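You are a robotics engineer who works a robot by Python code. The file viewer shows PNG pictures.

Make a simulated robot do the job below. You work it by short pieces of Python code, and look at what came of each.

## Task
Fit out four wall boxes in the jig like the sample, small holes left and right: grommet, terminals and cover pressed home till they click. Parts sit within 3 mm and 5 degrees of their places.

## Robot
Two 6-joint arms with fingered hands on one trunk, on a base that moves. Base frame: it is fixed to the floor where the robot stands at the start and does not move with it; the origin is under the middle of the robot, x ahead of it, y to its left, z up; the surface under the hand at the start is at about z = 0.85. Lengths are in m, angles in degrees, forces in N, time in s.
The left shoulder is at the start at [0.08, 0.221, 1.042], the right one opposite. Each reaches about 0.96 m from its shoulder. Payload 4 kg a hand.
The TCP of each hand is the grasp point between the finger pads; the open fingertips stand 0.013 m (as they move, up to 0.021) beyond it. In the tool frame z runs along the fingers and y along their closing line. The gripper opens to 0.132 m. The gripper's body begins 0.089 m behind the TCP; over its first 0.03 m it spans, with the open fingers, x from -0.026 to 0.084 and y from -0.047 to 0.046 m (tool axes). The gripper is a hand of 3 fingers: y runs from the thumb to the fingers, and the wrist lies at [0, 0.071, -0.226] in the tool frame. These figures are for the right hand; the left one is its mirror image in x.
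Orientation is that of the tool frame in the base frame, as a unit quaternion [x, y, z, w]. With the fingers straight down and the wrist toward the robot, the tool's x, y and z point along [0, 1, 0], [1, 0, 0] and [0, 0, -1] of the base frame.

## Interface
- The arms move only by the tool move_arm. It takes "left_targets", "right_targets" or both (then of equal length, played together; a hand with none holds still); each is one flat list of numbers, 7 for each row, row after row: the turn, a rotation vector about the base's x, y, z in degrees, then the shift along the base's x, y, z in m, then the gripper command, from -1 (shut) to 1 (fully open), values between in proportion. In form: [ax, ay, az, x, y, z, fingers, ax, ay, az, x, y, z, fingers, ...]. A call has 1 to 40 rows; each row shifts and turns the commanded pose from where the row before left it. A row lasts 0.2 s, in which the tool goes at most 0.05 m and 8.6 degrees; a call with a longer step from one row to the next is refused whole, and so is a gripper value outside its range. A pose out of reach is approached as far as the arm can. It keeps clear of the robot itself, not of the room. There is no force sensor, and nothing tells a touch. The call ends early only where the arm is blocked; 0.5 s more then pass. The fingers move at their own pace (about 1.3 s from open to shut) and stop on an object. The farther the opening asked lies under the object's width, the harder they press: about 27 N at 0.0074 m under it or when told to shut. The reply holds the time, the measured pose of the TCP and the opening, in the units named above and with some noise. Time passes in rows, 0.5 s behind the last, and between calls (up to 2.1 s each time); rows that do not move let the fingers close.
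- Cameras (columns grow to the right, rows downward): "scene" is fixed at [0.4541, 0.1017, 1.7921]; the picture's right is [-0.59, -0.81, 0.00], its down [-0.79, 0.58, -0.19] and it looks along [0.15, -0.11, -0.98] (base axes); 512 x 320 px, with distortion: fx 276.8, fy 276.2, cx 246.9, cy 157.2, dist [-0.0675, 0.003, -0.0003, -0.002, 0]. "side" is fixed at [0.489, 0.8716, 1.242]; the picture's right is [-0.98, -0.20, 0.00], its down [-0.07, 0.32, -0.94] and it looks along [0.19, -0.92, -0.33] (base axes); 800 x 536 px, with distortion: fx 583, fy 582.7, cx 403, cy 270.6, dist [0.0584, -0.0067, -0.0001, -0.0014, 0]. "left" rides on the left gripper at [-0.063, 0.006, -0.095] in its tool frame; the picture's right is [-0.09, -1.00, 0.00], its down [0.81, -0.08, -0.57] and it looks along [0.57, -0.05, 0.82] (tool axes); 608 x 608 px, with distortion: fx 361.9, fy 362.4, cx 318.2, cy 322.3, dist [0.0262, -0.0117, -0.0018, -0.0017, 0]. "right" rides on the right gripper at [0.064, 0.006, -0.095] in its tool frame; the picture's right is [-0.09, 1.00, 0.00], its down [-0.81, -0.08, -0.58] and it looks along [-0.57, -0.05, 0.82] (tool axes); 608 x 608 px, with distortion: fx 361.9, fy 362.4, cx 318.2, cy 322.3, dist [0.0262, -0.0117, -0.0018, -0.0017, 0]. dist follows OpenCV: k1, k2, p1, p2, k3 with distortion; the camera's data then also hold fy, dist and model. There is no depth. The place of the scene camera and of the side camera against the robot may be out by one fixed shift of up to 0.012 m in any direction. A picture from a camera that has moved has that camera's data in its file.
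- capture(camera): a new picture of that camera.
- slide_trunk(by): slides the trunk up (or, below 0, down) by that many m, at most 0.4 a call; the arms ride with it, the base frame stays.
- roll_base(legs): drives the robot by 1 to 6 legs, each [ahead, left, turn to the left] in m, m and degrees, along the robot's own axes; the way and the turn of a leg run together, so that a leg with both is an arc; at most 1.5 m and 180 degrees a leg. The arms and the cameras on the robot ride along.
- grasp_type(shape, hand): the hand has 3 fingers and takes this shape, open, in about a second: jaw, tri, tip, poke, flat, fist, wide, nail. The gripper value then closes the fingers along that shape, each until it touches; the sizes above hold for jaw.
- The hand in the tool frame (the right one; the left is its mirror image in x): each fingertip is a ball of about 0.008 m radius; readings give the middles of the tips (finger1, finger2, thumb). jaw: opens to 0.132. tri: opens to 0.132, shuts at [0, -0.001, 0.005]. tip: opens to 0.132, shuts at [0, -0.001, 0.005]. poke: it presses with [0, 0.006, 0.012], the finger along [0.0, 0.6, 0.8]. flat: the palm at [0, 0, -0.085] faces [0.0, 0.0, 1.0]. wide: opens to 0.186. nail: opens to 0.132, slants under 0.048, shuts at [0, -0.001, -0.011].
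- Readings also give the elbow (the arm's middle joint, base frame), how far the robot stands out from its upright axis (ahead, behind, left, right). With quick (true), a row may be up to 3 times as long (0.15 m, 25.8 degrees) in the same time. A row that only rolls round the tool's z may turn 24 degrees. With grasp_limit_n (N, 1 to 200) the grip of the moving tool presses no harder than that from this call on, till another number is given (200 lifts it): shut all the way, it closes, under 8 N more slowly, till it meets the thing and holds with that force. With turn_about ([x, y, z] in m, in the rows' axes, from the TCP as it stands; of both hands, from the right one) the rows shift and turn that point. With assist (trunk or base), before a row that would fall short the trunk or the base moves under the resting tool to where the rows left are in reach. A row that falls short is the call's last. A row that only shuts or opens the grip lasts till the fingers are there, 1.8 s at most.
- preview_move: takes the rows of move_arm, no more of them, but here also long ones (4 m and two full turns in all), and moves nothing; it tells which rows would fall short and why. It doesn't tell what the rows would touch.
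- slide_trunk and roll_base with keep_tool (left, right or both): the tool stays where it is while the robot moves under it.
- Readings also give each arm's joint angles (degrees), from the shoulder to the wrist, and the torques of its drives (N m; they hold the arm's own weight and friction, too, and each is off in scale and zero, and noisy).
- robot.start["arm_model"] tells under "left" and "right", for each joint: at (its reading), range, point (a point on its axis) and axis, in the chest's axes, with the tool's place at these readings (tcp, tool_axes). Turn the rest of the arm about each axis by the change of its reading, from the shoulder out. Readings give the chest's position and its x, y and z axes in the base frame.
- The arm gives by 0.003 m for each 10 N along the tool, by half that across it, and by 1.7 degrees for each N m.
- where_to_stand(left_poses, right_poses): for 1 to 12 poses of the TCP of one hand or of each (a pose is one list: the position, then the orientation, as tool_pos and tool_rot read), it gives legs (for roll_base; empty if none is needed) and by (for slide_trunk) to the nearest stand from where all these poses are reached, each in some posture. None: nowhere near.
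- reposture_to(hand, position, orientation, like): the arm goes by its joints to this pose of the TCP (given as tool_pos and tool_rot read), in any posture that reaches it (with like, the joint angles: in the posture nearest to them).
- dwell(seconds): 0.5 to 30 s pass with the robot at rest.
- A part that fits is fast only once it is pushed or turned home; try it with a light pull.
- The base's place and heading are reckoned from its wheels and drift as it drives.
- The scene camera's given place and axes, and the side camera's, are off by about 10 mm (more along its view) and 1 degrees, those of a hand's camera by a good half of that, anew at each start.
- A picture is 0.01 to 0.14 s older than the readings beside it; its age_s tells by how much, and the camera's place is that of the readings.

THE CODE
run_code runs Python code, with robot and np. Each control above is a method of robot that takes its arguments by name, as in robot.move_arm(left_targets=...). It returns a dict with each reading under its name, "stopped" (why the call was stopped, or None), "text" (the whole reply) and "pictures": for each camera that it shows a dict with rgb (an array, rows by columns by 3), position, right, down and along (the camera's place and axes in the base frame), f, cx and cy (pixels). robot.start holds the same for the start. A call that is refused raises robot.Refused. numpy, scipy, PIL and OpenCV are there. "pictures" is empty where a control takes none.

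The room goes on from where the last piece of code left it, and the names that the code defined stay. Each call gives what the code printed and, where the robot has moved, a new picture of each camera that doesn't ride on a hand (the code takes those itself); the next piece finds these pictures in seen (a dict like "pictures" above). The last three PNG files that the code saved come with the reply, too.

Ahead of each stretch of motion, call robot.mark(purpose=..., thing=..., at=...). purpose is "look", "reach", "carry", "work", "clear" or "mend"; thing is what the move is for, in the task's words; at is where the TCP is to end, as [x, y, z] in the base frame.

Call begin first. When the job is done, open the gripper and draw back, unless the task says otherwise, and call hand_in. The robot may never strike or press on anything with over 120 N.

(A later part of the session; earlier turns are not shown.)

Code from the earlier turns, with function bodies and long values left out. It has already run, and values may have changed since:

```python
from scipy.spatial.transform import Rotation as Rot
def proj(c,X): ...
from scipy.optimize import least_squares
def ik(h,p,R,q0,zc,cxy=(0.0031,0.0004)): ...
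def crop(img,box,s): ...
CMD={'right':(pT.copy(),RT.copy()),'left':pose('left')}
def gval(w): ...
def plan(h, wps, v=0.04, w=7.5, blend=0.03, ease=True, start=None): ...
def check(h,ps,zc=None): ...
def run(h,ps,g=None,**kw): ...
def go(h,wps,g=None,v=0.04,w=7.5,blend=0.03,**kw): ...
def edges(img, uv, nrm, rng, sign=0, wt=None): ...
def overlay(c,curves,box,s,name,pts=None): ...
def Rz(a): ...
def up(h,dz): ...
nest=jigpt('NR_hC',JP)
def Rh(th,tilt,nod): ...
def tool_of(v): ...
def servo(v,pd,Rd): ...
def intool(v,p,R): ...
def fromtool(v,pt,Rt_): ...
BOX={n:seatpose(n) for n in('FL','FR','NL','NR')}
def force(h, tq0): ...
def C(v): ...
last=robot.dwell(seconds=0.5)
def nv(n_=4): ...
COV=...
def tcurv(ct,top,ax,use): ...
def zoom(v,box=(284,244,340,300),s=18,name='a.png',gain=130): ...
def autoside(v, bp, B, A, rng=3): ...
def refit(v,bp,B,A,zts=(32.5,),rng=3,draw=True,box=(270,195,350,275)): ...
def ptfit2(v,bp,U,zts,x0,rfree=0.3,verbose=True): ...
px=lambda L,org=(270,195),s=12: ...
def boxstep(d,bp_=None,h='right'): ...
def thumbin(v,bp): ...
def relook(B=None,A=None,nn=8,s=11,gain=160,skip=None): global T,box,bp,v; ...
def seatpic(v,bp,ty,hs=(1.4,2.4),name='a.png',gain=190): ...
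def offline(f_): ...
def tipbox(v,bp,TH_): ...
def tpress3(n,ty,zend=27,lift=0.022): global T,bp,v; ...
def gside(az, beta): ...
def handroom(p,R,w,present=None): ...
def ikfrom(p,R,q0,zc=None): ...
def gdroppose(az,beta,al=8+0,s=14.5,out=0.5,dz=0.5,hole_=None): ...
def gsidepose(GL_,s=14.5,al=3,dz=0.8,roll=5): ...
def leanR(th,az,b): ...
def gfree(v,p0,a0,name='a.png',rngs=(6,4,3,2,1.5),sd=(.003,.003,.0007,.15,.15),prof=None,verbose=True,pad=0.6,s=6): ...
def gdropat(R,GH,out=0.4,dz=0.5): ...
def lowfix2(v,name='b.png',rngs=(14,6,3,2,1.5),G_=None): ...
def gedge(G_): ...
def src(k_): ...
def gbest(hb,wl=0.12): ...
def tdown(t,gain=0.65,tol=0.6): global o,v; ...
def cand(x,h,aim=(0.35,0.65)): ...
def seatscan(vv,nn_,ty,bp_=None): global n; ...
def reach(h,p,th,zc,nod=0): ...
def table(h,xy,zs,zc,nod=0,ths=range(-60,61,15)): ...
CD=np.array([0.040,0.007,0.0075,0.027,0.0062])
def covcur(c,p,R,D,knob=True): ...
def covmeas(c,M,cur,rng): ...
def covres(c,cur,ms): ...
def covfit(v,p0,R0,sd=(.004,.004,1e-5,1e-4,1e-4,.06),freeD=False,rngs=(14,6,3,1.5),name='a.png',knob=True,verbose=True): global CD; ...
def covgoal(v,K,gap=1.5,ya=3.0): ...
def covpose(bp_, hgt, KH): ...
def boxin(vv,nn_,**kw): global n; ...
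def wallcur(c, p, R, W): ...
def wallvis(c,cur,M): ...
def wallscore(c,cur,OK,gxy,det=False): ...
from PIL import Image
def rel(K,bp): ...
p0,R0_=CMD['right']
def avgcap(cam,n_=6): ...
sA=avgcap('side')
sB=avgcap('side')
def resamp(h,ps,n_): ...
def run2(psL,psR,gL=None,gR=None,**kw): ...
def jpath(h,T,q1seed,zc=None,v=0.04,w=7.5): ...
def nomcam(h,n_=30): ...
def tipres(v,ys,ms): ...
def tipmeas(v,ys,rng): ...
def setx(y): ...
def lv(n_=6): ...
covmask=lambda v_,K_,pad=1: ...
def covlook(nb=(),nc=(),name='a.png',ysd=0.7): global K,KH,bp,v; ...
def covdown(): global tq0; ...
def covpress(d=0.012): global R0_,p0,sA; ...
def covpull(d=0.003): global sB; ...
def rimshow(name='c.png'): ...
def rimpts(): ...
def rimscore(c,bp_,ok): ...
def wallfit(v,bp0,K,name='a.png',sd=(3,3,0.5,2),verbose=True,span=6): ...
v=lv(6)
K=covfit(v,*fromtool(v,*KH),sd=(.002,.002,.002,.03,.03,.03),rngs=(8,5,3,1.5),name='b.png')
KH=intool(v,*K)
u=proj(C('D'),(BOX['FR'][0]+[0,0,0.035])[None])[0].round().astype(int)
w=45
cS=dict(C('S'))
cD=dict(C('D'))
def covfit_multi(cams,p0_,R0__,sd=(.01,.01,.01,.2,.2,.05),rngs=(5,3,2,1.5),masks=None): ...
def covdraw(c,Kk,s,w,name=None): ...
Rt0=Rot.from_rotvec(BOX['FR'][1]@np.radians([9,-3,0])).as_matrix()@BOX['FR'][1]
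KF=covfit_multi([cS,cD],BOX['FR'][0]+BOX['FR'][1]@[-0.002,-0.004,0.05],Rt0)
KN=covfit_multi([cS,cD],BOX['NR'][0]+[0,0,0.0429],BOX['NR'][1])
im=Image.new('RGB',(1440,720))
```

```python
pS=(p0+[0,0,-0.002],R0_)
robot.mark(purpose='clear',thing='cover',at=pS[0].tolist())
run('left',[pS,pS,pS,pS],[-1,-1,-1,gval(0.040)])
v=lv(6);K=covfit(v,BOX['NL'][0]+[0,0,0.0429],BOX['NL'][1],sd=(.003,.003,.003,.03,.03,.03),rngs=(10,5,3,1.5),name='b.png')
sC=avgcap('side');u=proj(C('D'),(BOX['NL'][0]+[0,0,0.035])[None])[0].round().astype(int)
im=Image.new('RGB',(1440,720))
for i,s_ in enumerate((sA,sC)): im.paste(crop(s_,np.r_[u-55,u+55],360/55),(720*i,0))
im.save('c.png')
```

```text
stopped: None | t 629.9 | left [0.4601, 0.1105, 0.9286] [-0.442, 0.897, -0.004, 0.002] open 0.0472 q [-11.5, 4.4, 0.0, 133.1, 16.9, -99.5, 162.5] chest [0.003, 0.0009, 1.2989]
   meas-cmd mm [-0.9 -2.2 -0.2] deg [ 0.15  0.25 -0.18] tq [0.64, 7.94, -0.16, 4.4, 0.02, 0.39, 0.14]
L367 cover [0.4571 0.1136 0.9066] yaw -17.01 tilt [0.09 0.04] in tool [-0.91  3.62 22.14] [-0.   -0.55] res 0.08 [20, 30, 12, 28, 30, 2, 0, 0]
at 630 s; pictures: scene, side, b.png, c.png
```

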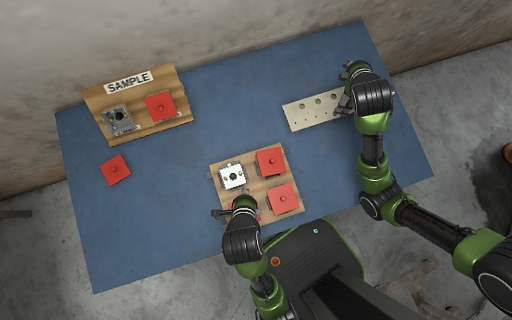

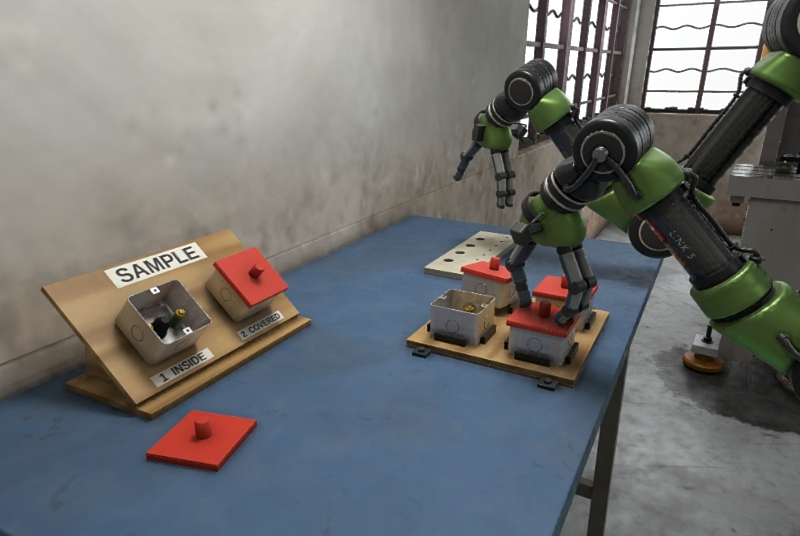

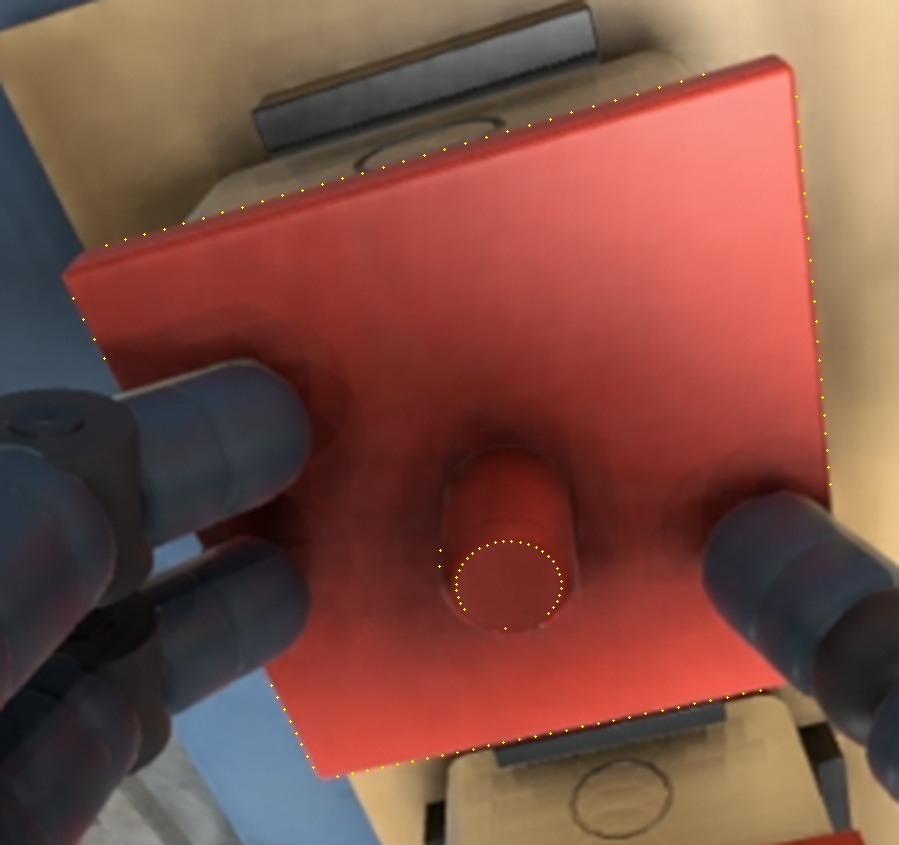

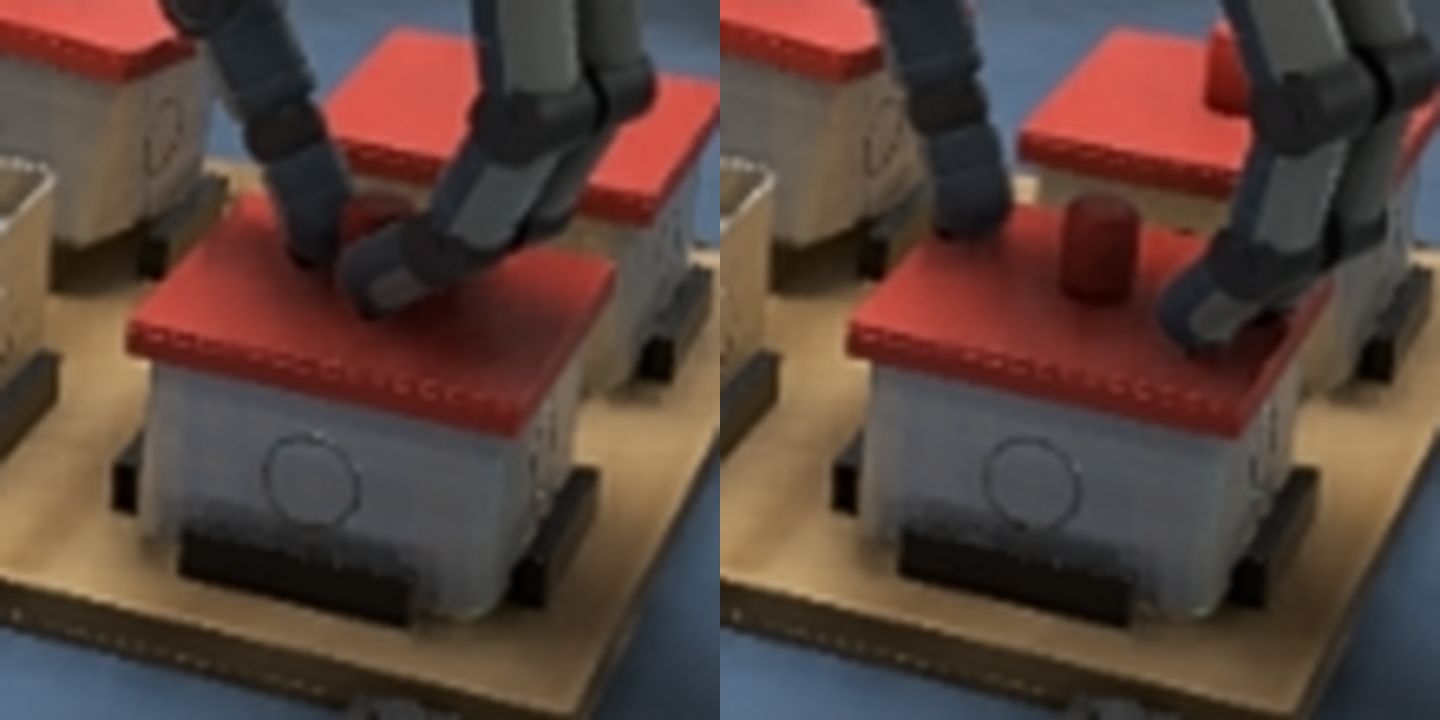

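```python
hL=(np.r_[COV['c0'][:2]+[0.004,0.002],0.910],Rh(-19,0,0))
psL=[up('left',0.010),up('left',0.028),up('left',0.046),up('left',0.060)]
psL+=plan('left',[(psL[-1][0]+[0.03,0.025,0.012],psL[-1][1]),(hL[0]+[-0.05,-0.04,0.05],hL[1]),hL],start=psL[-1],blend=0.025)
ax=KF[1][:,2];Rg=Rot.from_rotvec(np.cross([0,0,1],ax)).as_matrix()@Rh(-23,0,0)
hR=(KF[0]+ax*0.068+[0.002,0.003,0],Rg)
psR=plan('right',[(hR[0]+[0.01,-0.05,0.025],Rg),hR],blend=0.025)
print(len(psL),len(psR));psR=[CMD['right']]*(len(psL)-len(psR))+psR
print(check('left',psL),check('right',psR))
for (a,_),(b,_) in zip(psL,psR): print(a.round(3),b.round(3))
```

```text
17 9
ik err 0.0000 min [ -11.    6.   32.   17. -111.  139.] max [ 16.  61. 136.  25. -61. 166.]
ik err 0.0000 min [ -26.   19.  120.  -30. -106. -157.] max [   4.   21.  125.  -23.  -95. -144.]
2.055828030771907e-08 6.171363497953851e-09
[0.461 0.113 0.939] [ 0.58 -0.33  1.  ]
[0.461 0.113 0.957] [ 0.58 -0.33  1.  ]
[0.461 0.113 0.975] [ 0.58 -0.33  1.  ]
[0.461 0.113 0.989] [ 0.58 -0.33  1.  ]
[0.478 0.127 0.995] [ 0.58 -0.33  1.  ]
[0.508 0.151 0.998] [ 0.58 -0.33  1.  ]
[0.538 0.174 0.994] [ 0.58 -0.33  1.  ]
[0.569 0.198 0.989] [ 0.58 -0.33  1.  ]
[0.6   0.221 0.984] [ 0.576 -0.308  1.001]
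[0.63  0.245 0.98 ] [ 0.57  -0.273  1.002]
[0.661 0.268 0.975] [ 0.564 -0.237  1.003]
[0.692 0.292 0.971] [ 0.557 -0.201  1.003]
[0.722 0.315 0.966] [ 0.551 -0.165  1.004]
[0.753 0.338 0.96 ] [ 0.545 -0.129  1.005]
[0.779 0.359 0.944] [ 0.538 -0.094  1.002]
[0.803 0.378 0.92 ] [ 0.532 -0.062  0.988]
[0.813 0.386 0.91 ] [ 0.529 -0.049  0.981]
at 630 s; pictures: none, as the robot has not moved
```

```python
robot.mark(purpose='mend',thing='wall box',at=hR[0].tolist())
gR=[1.0]*8+[gval(0.040)]*(len(psL)-8)
run2(psL,psR,gL=gval(0.040),gR=gR)
vr=nv(6);vl=lv(6)
KF=covfit(vr,*KF,sd=(.006,.006,.006,.06,.06,.06),rngs=(20,10,5,3,2,1.5),name='b.png')
K0=covfit(vl,np.r_[COV['c0'][:2]+[0.004,0.002],0.849],Rz(-3.5),sd=(.006,.006,.002,.004,.004,.06),rngs=(20,10,5,3,2,1.5),name='c.png')
Image.fromarray(C(vr)['rgb'].astype(np.uint8)).resize((1000,1000)).save('a.png')
print('floor centre (box axes)',BOX['FR'][1].T@(KF[0]-KF[1]@[0,0,0.0429]-BOX['FR'][0])*1000,np.degrees(BOX['FR'][1].T@KF[1][:,2]))
```

```text
stopped: None | t 634.8 | left [0.8125, 0.3853, 0.9096] [-0.579, 0.815, 0.001, -0.001] open 0.0398 q [15.8, 60.1, 0.0, 35.2, 24.4, -63.0, 140.2] chest [0.0042, 0.0008, 1.2991]
   meas-cmd mm [-0.1 -0.5 -0.4] deg [ 0.03  0.16 -0.22]
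stopped: None | t 634.8 | right [0.5317, -0.0499, 0.9826] [-0.551, 0.831, 0.024, 0.072] open 0.0402 q [-25.2, 19.2, 0.0, 122.9, -26.3, -104.3, -144.1] chest [0.0042, 0.0008, 1.2991]
   meas-cmd mm [ 2.4 -1.2  1.4] deg [0.   0.12 0.1 ]
v368 cover [ 0.5346 -0.0452  0.9126] yaw -22.81 tilt [-6.22 -6.32] in tool [ 1.65  1.91 68.21] [-0.09  0.97] res 0.08 [24, 25, 17, 32, 40, 10, 10, 4] 
L369 cover [0.8177 0.3884 0.8492] yaw -2.94 tilt [0.24 0.07] in tool [-5.02 -4.03 59.09] [0.01 0.11] res 0.08 [29, 32, 15, 22, 40, 10, 10, 0] 
floor centre (box axes) [3.9246 4.0031 7.924 ] [-4.1434 -7.8385 56.6056]
at 635 s; pictures: scene, side, b.png, c.png, a.png
```

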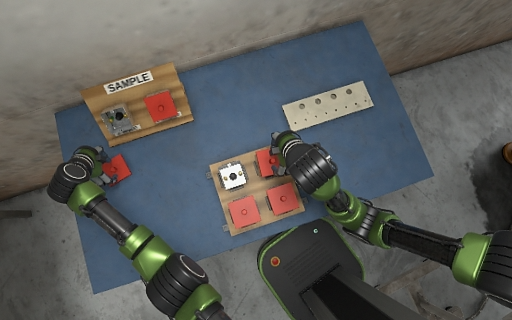

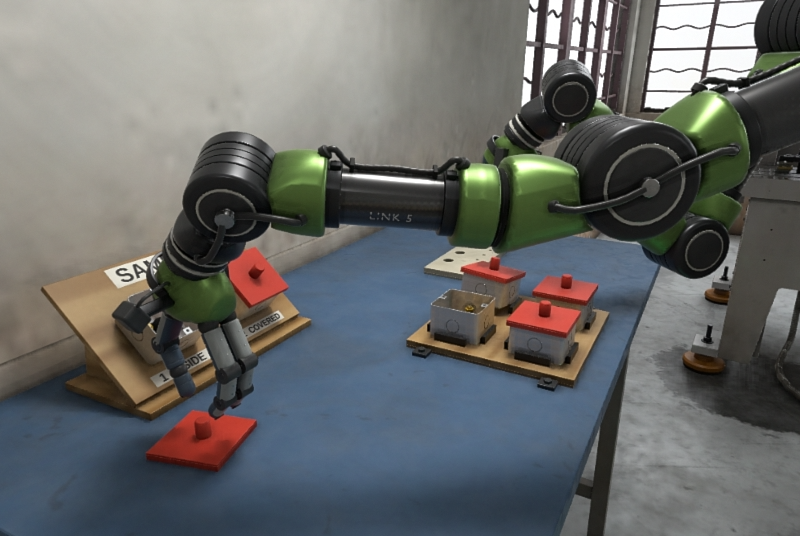

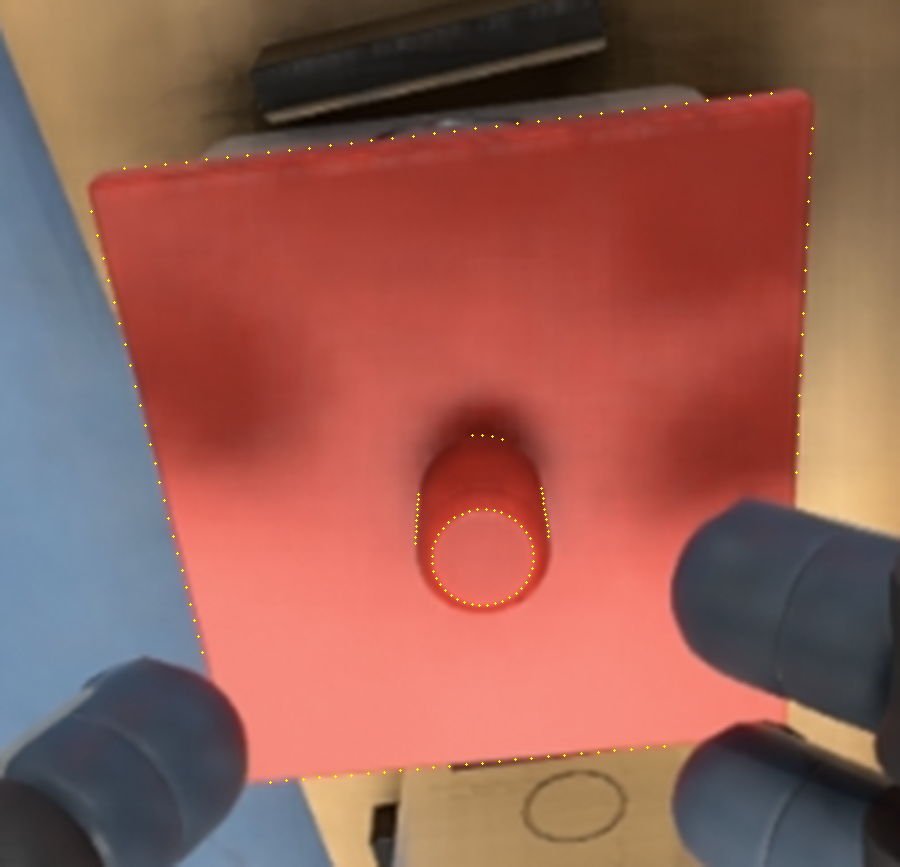

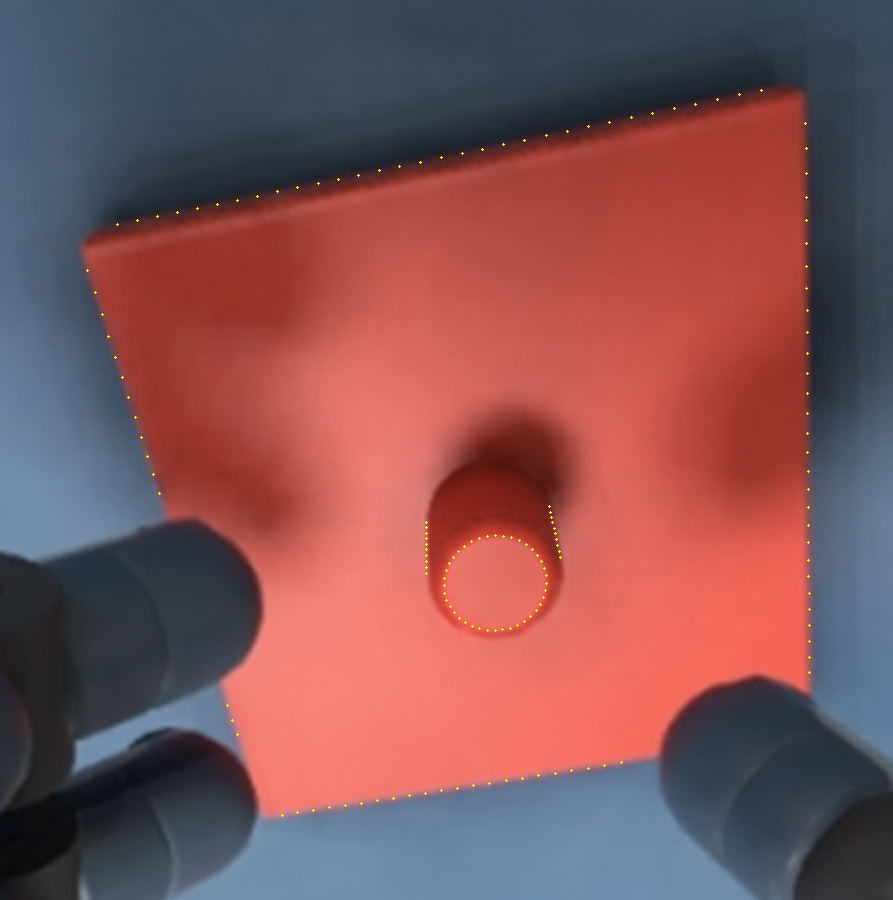

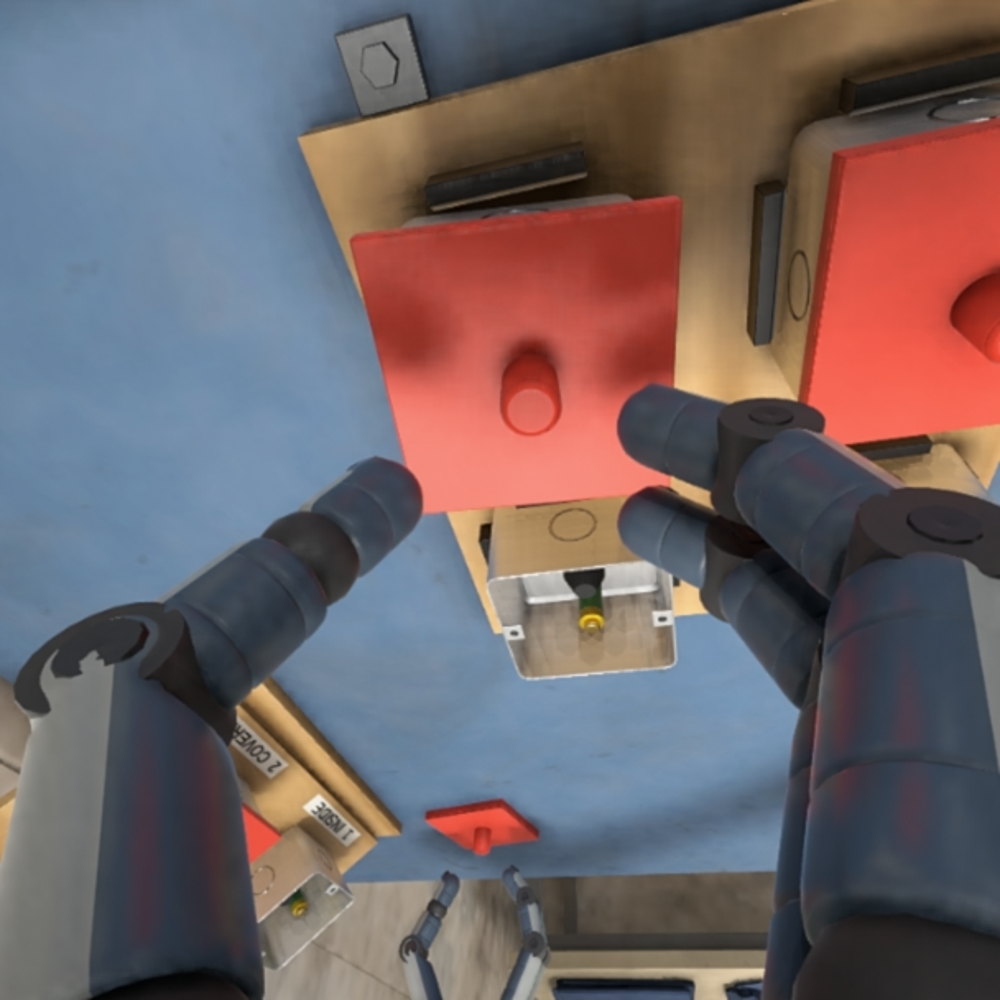

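```python
tp,tR=tool_of(vr);ax=KF[1][:,2]
Rd=Rot.from_rotvec(np.cross(-tR[:,2],ax)).as_matrix()@tR
TR=servo(vr,KF[0]-Rd@np.array([0,0.003,0.0236]),Rd);dR=TR[0]-CMD['right'][0]
dL=covgoal(vl,K0,gap=1.9);print(dR,dL);TL=(CMD['left'][0]+dL,CMD['left'][1])
psR=plan('right',[(TR[0]+ax*0.024,TR[1]),TR],v=0.014,blend=0.004);psL=plan('left',[(CMD['left'][0]+dL*[1,1,0.4],TL[1]),TL],v=0.014,blend=0.004)
n_=max(len(psR),len(psL));psR=resamp('right',psR,n_);psL=resamp('left',psL,n_)
assert max(check('right',psR),check('left',psL))<1e-3
robot.mark(purpose='mend',thing='wall box',at=TR[0].tolist())
run2(psL,psR,gL=gval(0.036),gR=gval(0.036))
vr=nv(6);vl=lv()
KF=covfit(vr,*KF,sd=(.003,.003,.003,.01,.01,.03),rngs=(8,5,3,1.5),name='a.png');K0=covfit(vl,*K0,sd=(.003,.003,.003,.01,.01,.03),rngs=(8,5,3,1.5),name='b.png')
```

```text
[ 0.0042  0.0035 -0.0443] [ 0.0079  0.0024 -0.0359]
ik err 0.0000 min [ -26.   15.  119.  -27. -103. -143.] max [ -26.   18.  122.  -27.  -97. -140.]
ik err 0.0048 min [ 16.  63.  12.  25. -59. 132.] max [ 16.  69.  27.  29. -49. 138.]
Traceback (most recent call last):
  File "code477", line 7, in <module>
    assert max(check('right',psR),check('left',psL))<1e-3
           ^^^^^^^^^^^^^^^^^^^^^^^^^^^^^^^^^^^^^^^^^^^^^^
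AssertionError
at 635 s; pictures: none, as the robot has not moved
```

```python
for zc in (1.28,1.269,1.25):
    q,e,_=ik('left',*TL,np.array(last['left_joint angles']),zc);print(zc,q.round(),e,end=' | ')
    q,e=reach('left',np.r_[BOX['FL'][0][:2],0.975],-33,zc);print(q.round(),'%.4f'%e,end=' | ')
    q,e=reach('right',np.r_[BOX['FR'][0][:2],0.975],-17,zc);print(q.round(),'%.4f'%e)
```

```text
1.28 [ 16.  70.   0.  12.  28. -51. 133.] 0.001247275517261407 | [ -14.   26.    0.  115.   13. -102.  168.] 0.0000 | [ -27.   25.    0.  117.  -28. -108. -153.] 0.0000
1.269 [ 16.  68.   0.  18.  27. -54. 136.] 1.211774408637089e-10 | [ -14.   27.    0.  115.   13. -104.  168.] 0.0000 | [ -27.   26.    0.  117.  -28. -110. -154.] 0.0000
1.25 [ 16.  65.   0.  26.  25. -59. 138.] 1.451944370652036e-09 | [ -14.   29.    0.  116.   13. -106.  169.] 0.0000 | [ -27.   28.    0.  118.  -29. -112. -155.] 0.0000
at 635 s; pictures: none, as the robot has not moved
```

```python
psR=plan('right',[(TR[0]+ax*0.024,TR[1]),TR],v=0.014,blend=0.004)
assert check('right',psR)<1e-3
robot.mark(purpose='mend',thing='wall box',at=TR[0].tolist())
run('right',psR,gval(0.036))
vr=nv(6)
KF=covfit(vr,*KF,sd=(.003,.003,.003,.01,.01,.03),rngs=(8,5,3,1.5),name='a.png')
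```

```text
ik err 0.0000 min [ -26.   15.  119.  -27. -103. -143.] max [ -26.   18.  122.  -27.  -97. -140.]
stopped: None | t 636.2 | right [0.5357, -0.0477, 0.9367] [-0.55, 0.832, 0.016, 0.073] open 0.0351 q [-25.7, 14.8, 0.0, 119.5, -26.6, -97.1, -140.7] chest [0.0041, 0.0007, 1.2991]
   meas-cmd mm [ 2.2 -2.6 -0.3] deg [-0.24  0.37  0.01] tq [-0.34, 11.16, -1.18, 5.08, -0.11, 0.56, 0.11]
v370 cover [ 0.5351 -0.0448  0.914 ] yaw -22.60 tilt [-5.9  -6.37] in tool [-1.46  3.58 23.03] [ 0.15 -0.11] res 0.09 [18, 27, 8, 32, 40, 10, 10, 6]
at 636 s; pictures: scene, side, a.png
```

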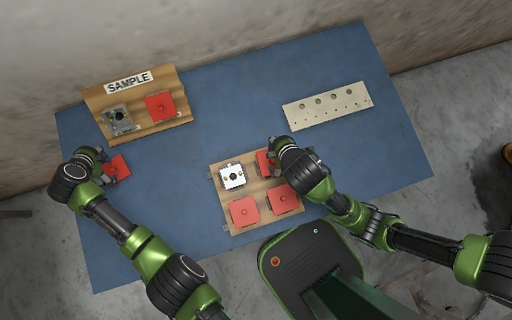

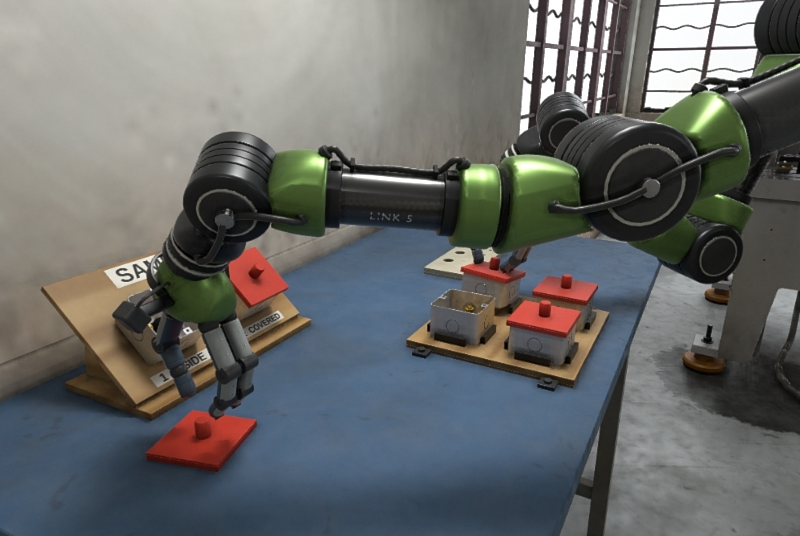

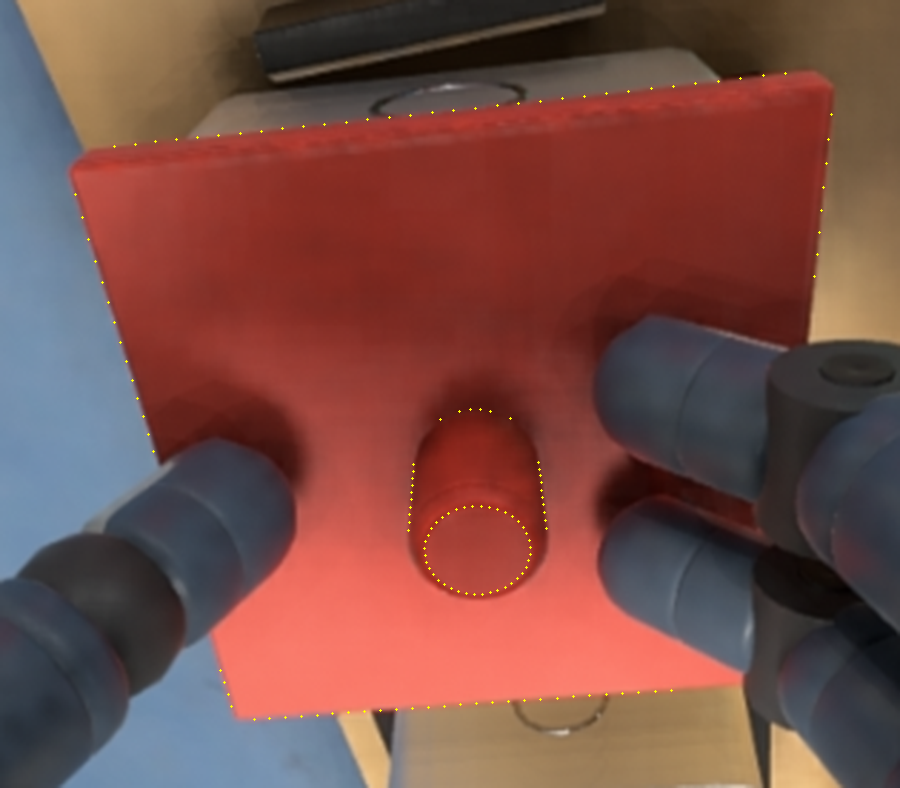

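```python
tp,tR=tool_of(vr);T=(CMD['right'][0]+tR@np.array([-0.0014,0.0003,-0.0003]),CMD['right'][1])
robot.mark(purpose='mend',thing='wall box',at=T[0].tolist())
run('right',[T]*4,[gval(0.036),-1,-1,-1],grasp_limit_n=14)
vr=nv(6)
KF=covfit(vr,*KF,sd=(.003,.003,.003,.03,.03,.04),rngs=(12,8,5,3,1.5),name='a.png');KH=intool(vr,*KF)
```

```text
stopped: None | t 637.5 | right [0.5351, -0.0467, 0.937] [-0.551, 0.831, 0.016, 0.074] open 0.0039 q [-25.9, 14.9, 0.0, 119.4, -26.7, -97.0, -140.6] chest [0.0041, 0.0006, 1.2991]
   meas-cmd mm [ 1.4 -2.9 -0.5] deg [-0.18  0.27  0.17] tq [-0.85, 10.33, -1.3, 4.94, -0.17, 0.3, -0.03]
v371 cover [ 0.5357 -0.0446  0.912 ] yaw -19.70 tilt [-3.75 -6.57] in tool [ 0.03  3.14 23.7 ] [-0.56 -2.29] res 0.08 [16, 18, 10, 32, 22, 0, 0, 5]
at 638 s; pictures: scene, side, a.png
```

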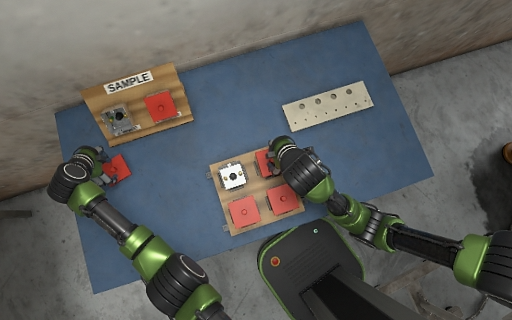

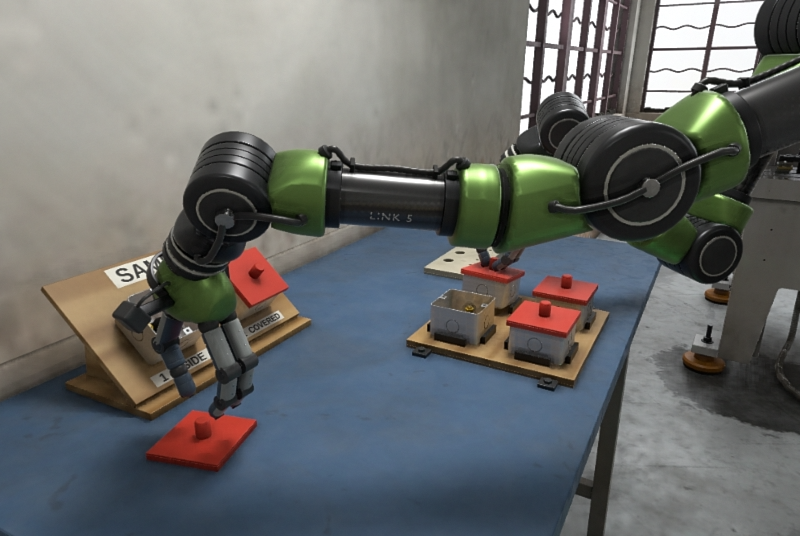

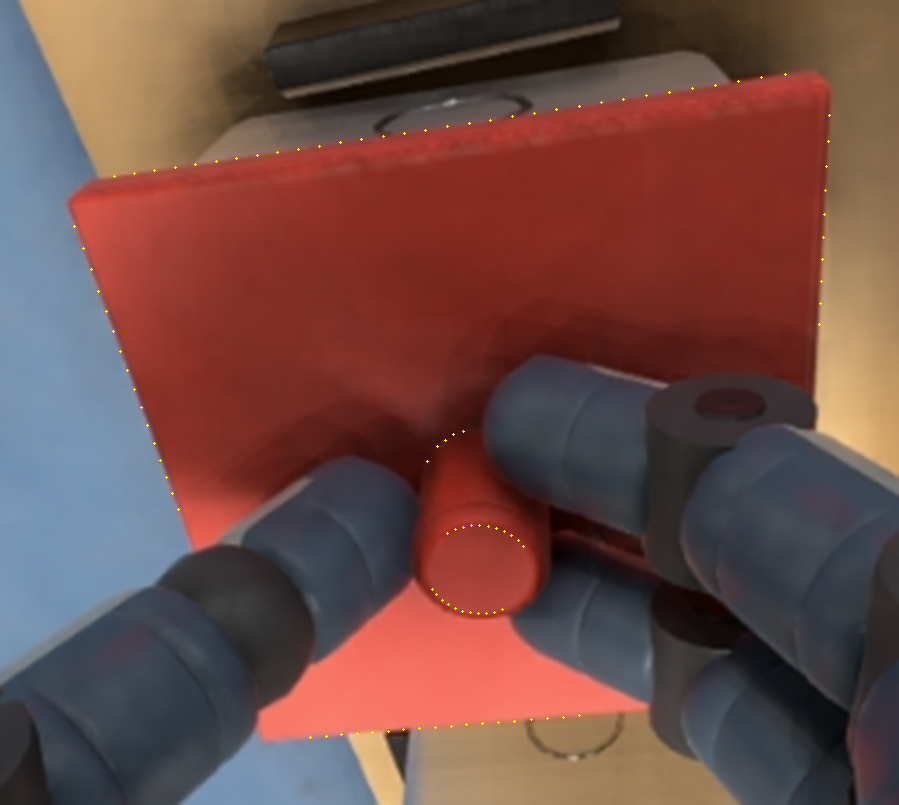

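```python
H_='right';n='FR'
T=servo(vr,*covpose(BOX['FR'],-6.1+14,KH));T=(T[0]+[0.0003,0.0005,0],T[1]);print(T[0]-CMD['right'][0])
ps=[up('right',0.003),up('right',0.008)];ps+=plan('right',[T],start=ps[-1],v=0.005,w=3.0,blend=0.001)
assert check('right',ps)<1e-3
robot.mark(purpose='mend',thing='wall box',at=T[0].tolist())
run('right',ps)
def nestlook(name='b.png'):
    global v,K,KH,nest
    v=nv(6);K=covfit(v,*fromtool(v,*KH),sd=(.003,.003,.003,.05,.05,.05),rngs=(14,8,5,3,1.5),name=name);KH=intool(v,*K)
    Kq=covfit(v,BOX['NR'][0]+[0,0,0.0429],BOX['NR'][1],sd=(.003,.003,.003,.003,.003,.02),rngs=(8,5,3,1.5),name=None,knob=False)
    f=boxin(v,'FL');a=Kq[0]+[0.1145,-0.0354,-0.0429];b=BOX['FR'][0]+(f[0]-BOX['FL'][0])+BOX['FR'][1]@[-0.00035,0.00245,0];print('nest from NR',a.round(4),'from FL',b.round(4))
    nest=((a+b)/2,BOX['FR'][1]);fl=K[0]-K[1]@[0,0,0.0429];print('floor vs nest',(nest[1].T@(fl-nest[0])*1000).round(2));rel(K,nest)
nestlook()
```

```text
[0.0006 0.0047 0.0075]
ik err 0.0000 min [ -29.   15.  115.  -30. -101. -146.] max [ -26.   19.  119.  -27.  -97. -140.]
stopped: None | t 639.1 | right [0.5367, -0.0446, 0.9439] [-0.574, 0.819, -0.011, 0.017] open 0.0051 q [-28.0, 18.6, 0.0, 116.0, -30.0, -100.9, -146.6] chest [0.0044, 0.0009, 1.2991]
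   meas-cmd mm [ 2.4 -5.5 -1. ] deg [0.15 0.27 0.01] tq [-1.0, 13.52, -1.09, 5.84, -0.41, 0.64, -0.04]
v372 cover [ 0.5326 -0.043   0.9209] yaw -16.11 tilt [-3.29  0.89] in tool [ 0.04  4.3  22.94] [-0.63  1.13] res 0.06 [16, 17, 12, 32, 13, 0, 0, 5] 
v372 cover [ 0.421  -0.0066  0.9059] yaw -17.54 tilt [-0.01 -0.  ] in tool [  3.84 122.16  33.24] [-0.91 -2.26] res 0.07 [26, 5, 0, 5] 
v372 FL box moved (box axes) [ 0.83 -2.63  0.75] yaw -0.12 tilt [0.03 0.24] score 3671
nest from NR [ 0.5355 -0.042   0.863 ] from FL [ 0.5348 -0.0435  0.8631]
floor vs nest [ 0.19 -0.95 15.06]
cover vs box [-2.36 -1.02  8.89] yaw 0.53 tilt [-3.4  -0.09]
at 639 s; pictures: scene, side, b.png
```

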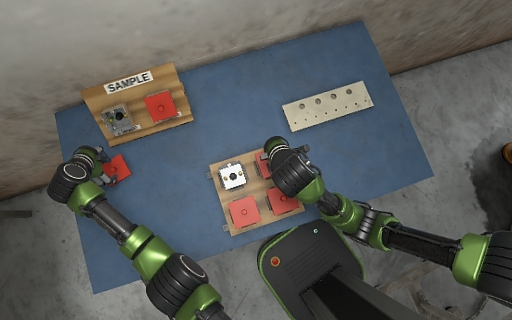

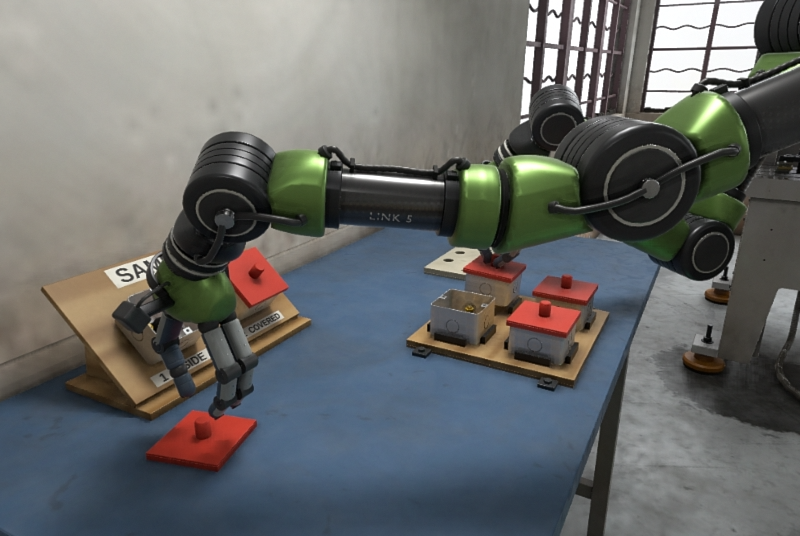

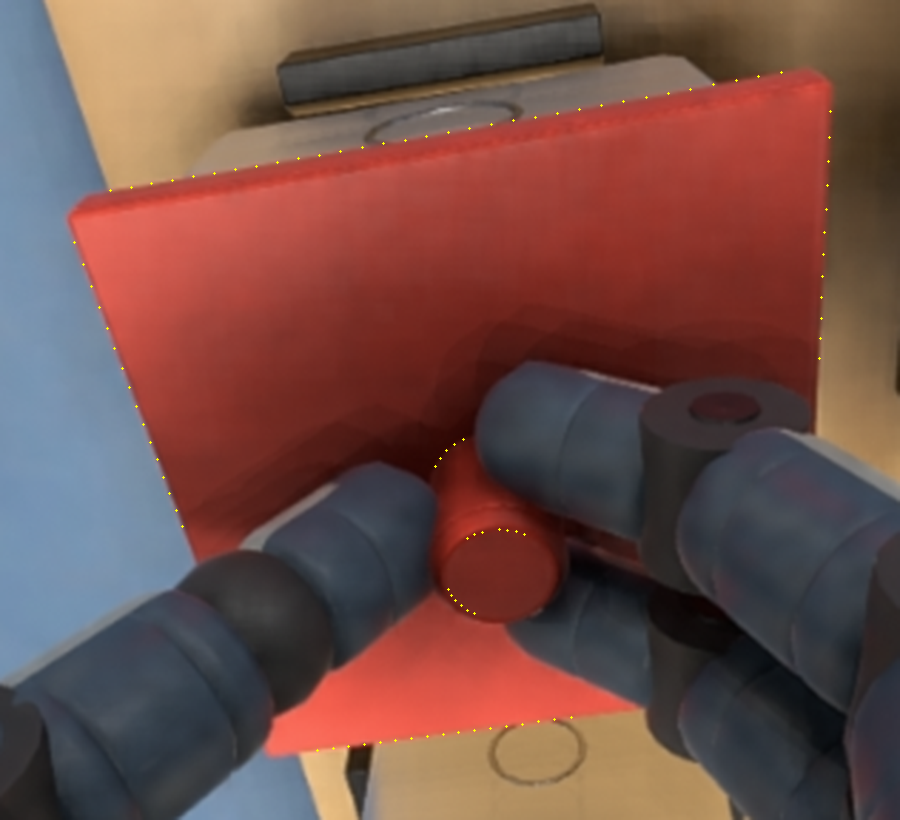

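```python
T=servo(v,*covpose(nest,-6.1+11.5,KH));print(T[0]-CMD['right'][0])
robot.mark(purpose='mend',thing='wall box',at=T[0].tolist())
go('right',[T],v=0.004,w=2.0)
nestlook()
```

```text
[ 0.0039 -0.0001 -0.0037]
ik err 0.0000 min [ -28.   19.  112.  -30. -103. -146.] max [ -27.   21.  114.  -28. -101. -146.]
stopped: None | t 640.2 | right [0.5406, -0.0432, 0.9418] [-0.57, 0.822, 0.01, -0.001] open 0.0051 q [-26.8, 20.4, 0.0, 113.2, -28.0, -102.7, -146.4] chest [0.0043, 0.0008, 1.2991]
   meas-cmd mm [ 2.4 -4.   0.6] deg [ 0.04  0.06 -0.02] tq [0.42, 14.28, -1.28, 6.12, -0.19, 0.54, -0.06]
v373 cover [ 0.5344 -0.0436  0.9165] yaw -16.74 tilt [-0.12  0.28] in tool [ 0.04  4.28 22.95] [-0.62  1.23] res 0.07 [16, 17, 12, 32, 12, 0, 0, 5] 
v373 cover [ 0.4197 -0.0079  0.9052] yaw -17.68 tilt [ 0.   -0.01] in tool [  6.78 123.96  36.32] [-0.38  1.01] res 0.07 [28, 6, 0, 5] 
v373 FL box moved (box axes) [ 0.15 -4.69 -0.12] yaw -0.32 tilt [0.06 0.34] score 3395
nest from NR [ 0.5342 -0.0433  0.8623] from FL [ 0.5335 -0.0453  0.8622]
floor vs nest [ 0.43  0.62 11.33]
cover vs box [0.28 0.79 5.22] yaw -0.09 tilt [-0.2   0.24]
at 640 s; pictures: scene, side, b.png
```

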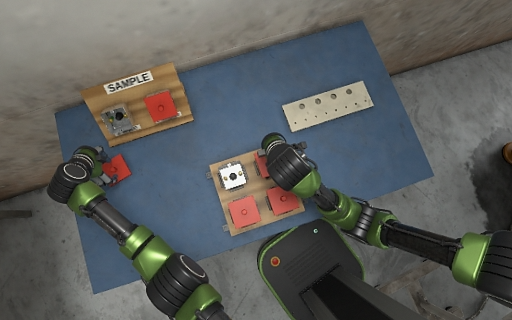

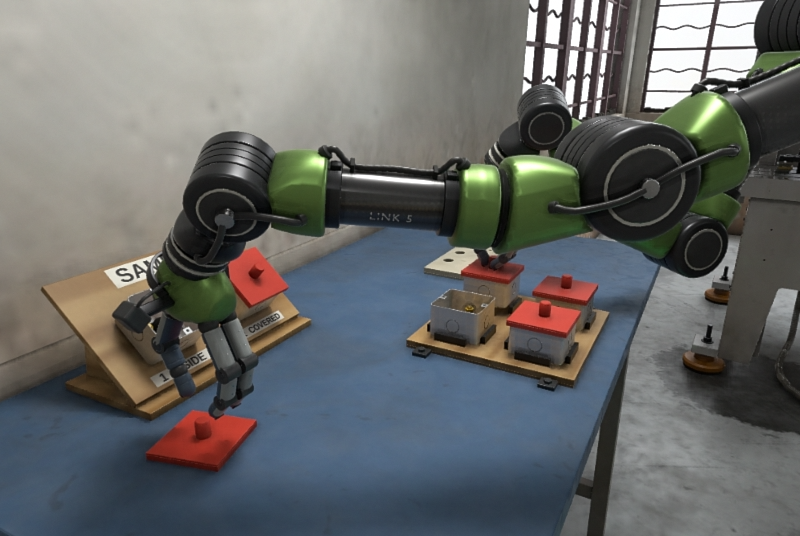

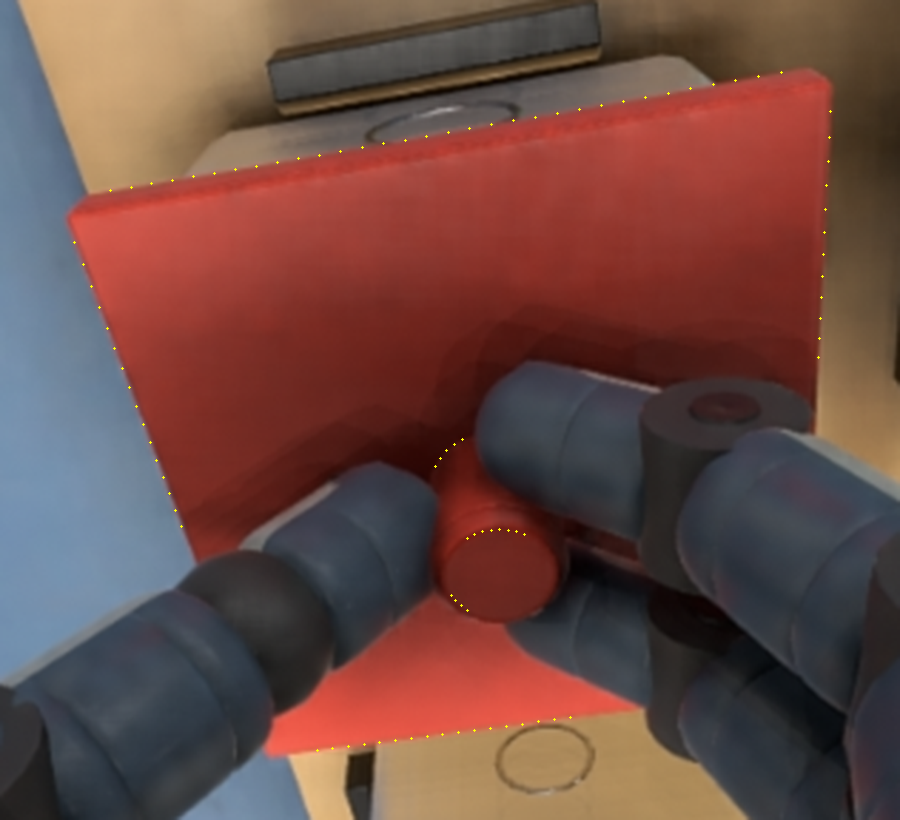

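```python
tq0=np.array(last['right_joint torques'])
T=servo(v,*covpose((nest[0]+[0.0001,0.0004,0],nest[1]),-6.1-0.9,KH));print(T[0]-CMD['right'][0])
robot.mark(purpose='mend',thing='wall box',at=T[0].tolist())
go('right',[T],v=0.003)
print('F',force('right',tq0).round(1))
nestlook()
sC=avgcap('side');u=proj(C('D'),(BOX['FR'][0]+[0,0,0.035])[None])[0].round().astype(int);crop(sC,np.r_[u-45,u+45],8).save('c.png')
```

```text
[-0.0003 -0.0004 -0.0122]
ik err 0.0000 min [ -27.   19.  112.  -28. -102. -146.] max [ -27.   20.  112.  -28. -101. -145.]
stopped: None | t 641.8 | right [0.5408, -0.044, 0.9297] [-0.57, 0.822, 0.01, -0.001] open 0.0057 q [-26.7, 19.4, 0.0, 112.4, -27.8, -101.2, -145.6] chest [0.0042, 0.001, 1.2991]
   meas-cmd mm [ 3.  -4.4  0.8] deg [-0.24 -0.07 -0.11] tq [0.27, 13.34, -1.95, 4.86, -0.34, 0.49, -0.01]
F [-1.3 -0.6  3.3]
v374 cover [ 0.5341 -0.0419  0.9061] yaw -16.54 tilt [ 0.61 -0.1 ] in tool [ 0.03  4.22 22.69] [-0.59  0.39] res 0.09 [16, 18, 12, 32, 17, 0, 0, 6] 
v374 cover [ 0.4192 -0.0063  0.9058] yaw -17.54 tilt [ 0. -0.] in tool [  6.59 124.33  25.02] [-0.47  1.  ] res 0.04 [26, 4, 0, 2] 
v374 FL box moved (box axes) [-1.05 -3.34  0.92] yaw -0.06 tilt [0.04 0.34] score 3280
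nest from NR [ 0.5337 -0.0417  0.8629] from FL [ 0.5328 -0.0437  0.8633]
floor vs nest [0.17 0.87 0.13]
cover vs box [ 0.63  0.92 -5.97] yaw 0.10 tilt [0.62 0.08]
at 642 s; pictures: scene, side, b.png, c.png
```

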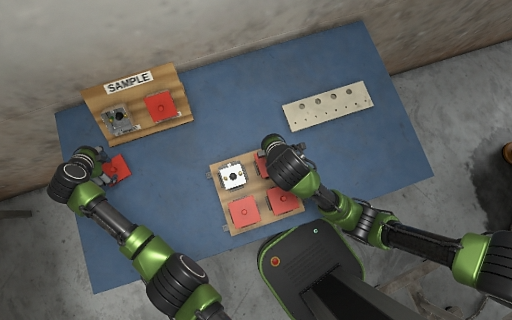

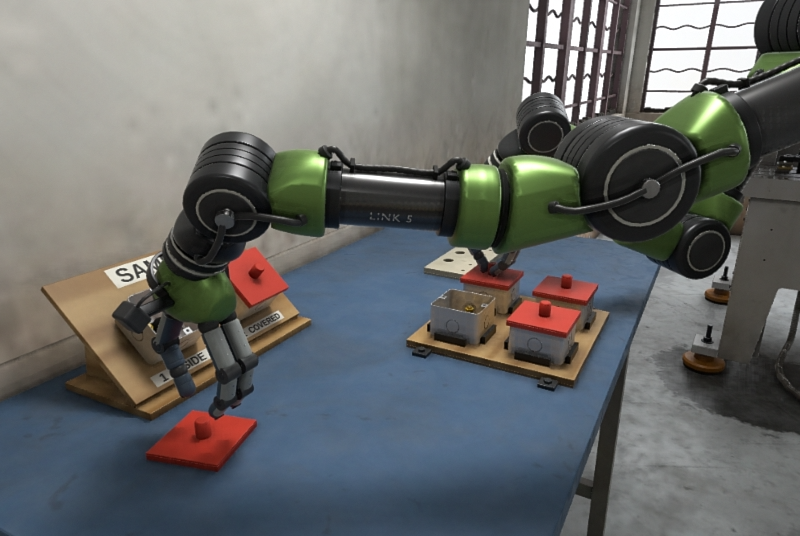

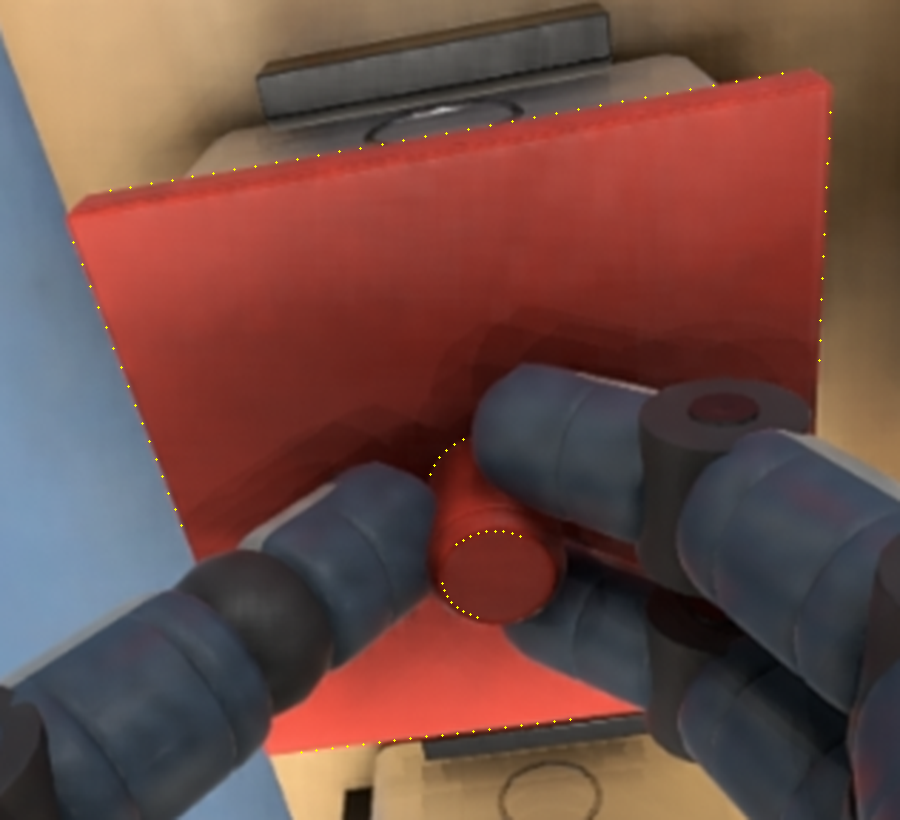

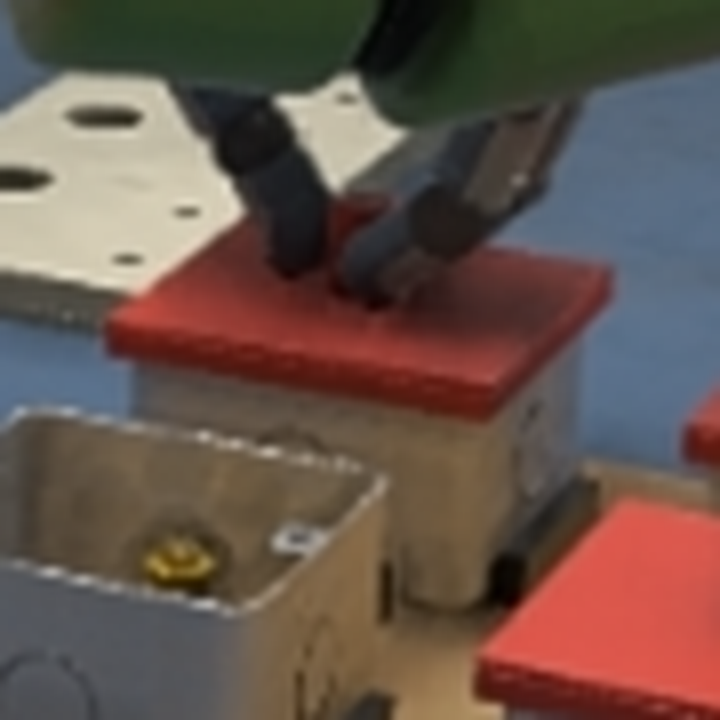

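```python
robot.mark(purpose='clear',thing='wall box',at=CMD['right'][0].tolist())
run('right',[CMD['right']]*2,gval(0.040))
v=nv(6);K=covfit(v,*K,sd=(.003,.003,.003,.03,.03,.03),rngs=(10,5,3,1.5),name='b.png')
restR=(np.array([0.60,-0.33,1.05]),Rh(-35,0,14))
psR=[up('right',0.010),up('right',0.026),up('right',0.042),up('right',0.054),up('right',0.062)]
psR+=plan('right',[restR],start=psR[-1]);print(len(psR),check('right',psR))
```

```text
stopped: None | t 643.8 | right [0.5411, -0.0443, 0.9295] [-0.571, 0.821, 0.01, -0.001] open 0.0407 q [-26.7, 19.4, 0.0, 112.4, -27.8, -101.1, -145.7] chest [0.0043, 0.0008, 1.2991]
   meas-cmd mm [ 3.3 -4.7  0.6] deg [-0.24 -0.07  0.05] tq [-0.76, 12.29, -1.4, 5.57, -0.07, 0.29, 0.08]
v375 cover [ 0.5337 -0.0419  0.9059] yaw -16.64 tilt [0.06 0.06] in tool [-0.21  4.81 22.77] [-0.52  0.94] res 0.12 [20, 24, 10, 32, 40, 0, 2, 14] 
ik err 0.0000 min [ -27.   20.  112.  -29. -109. -164.] max [   5.   27.  122.  -24.  -97. -146.]
14 3.2038831238387167e-09
at 644 s; pictures: scene, side, b.png
```

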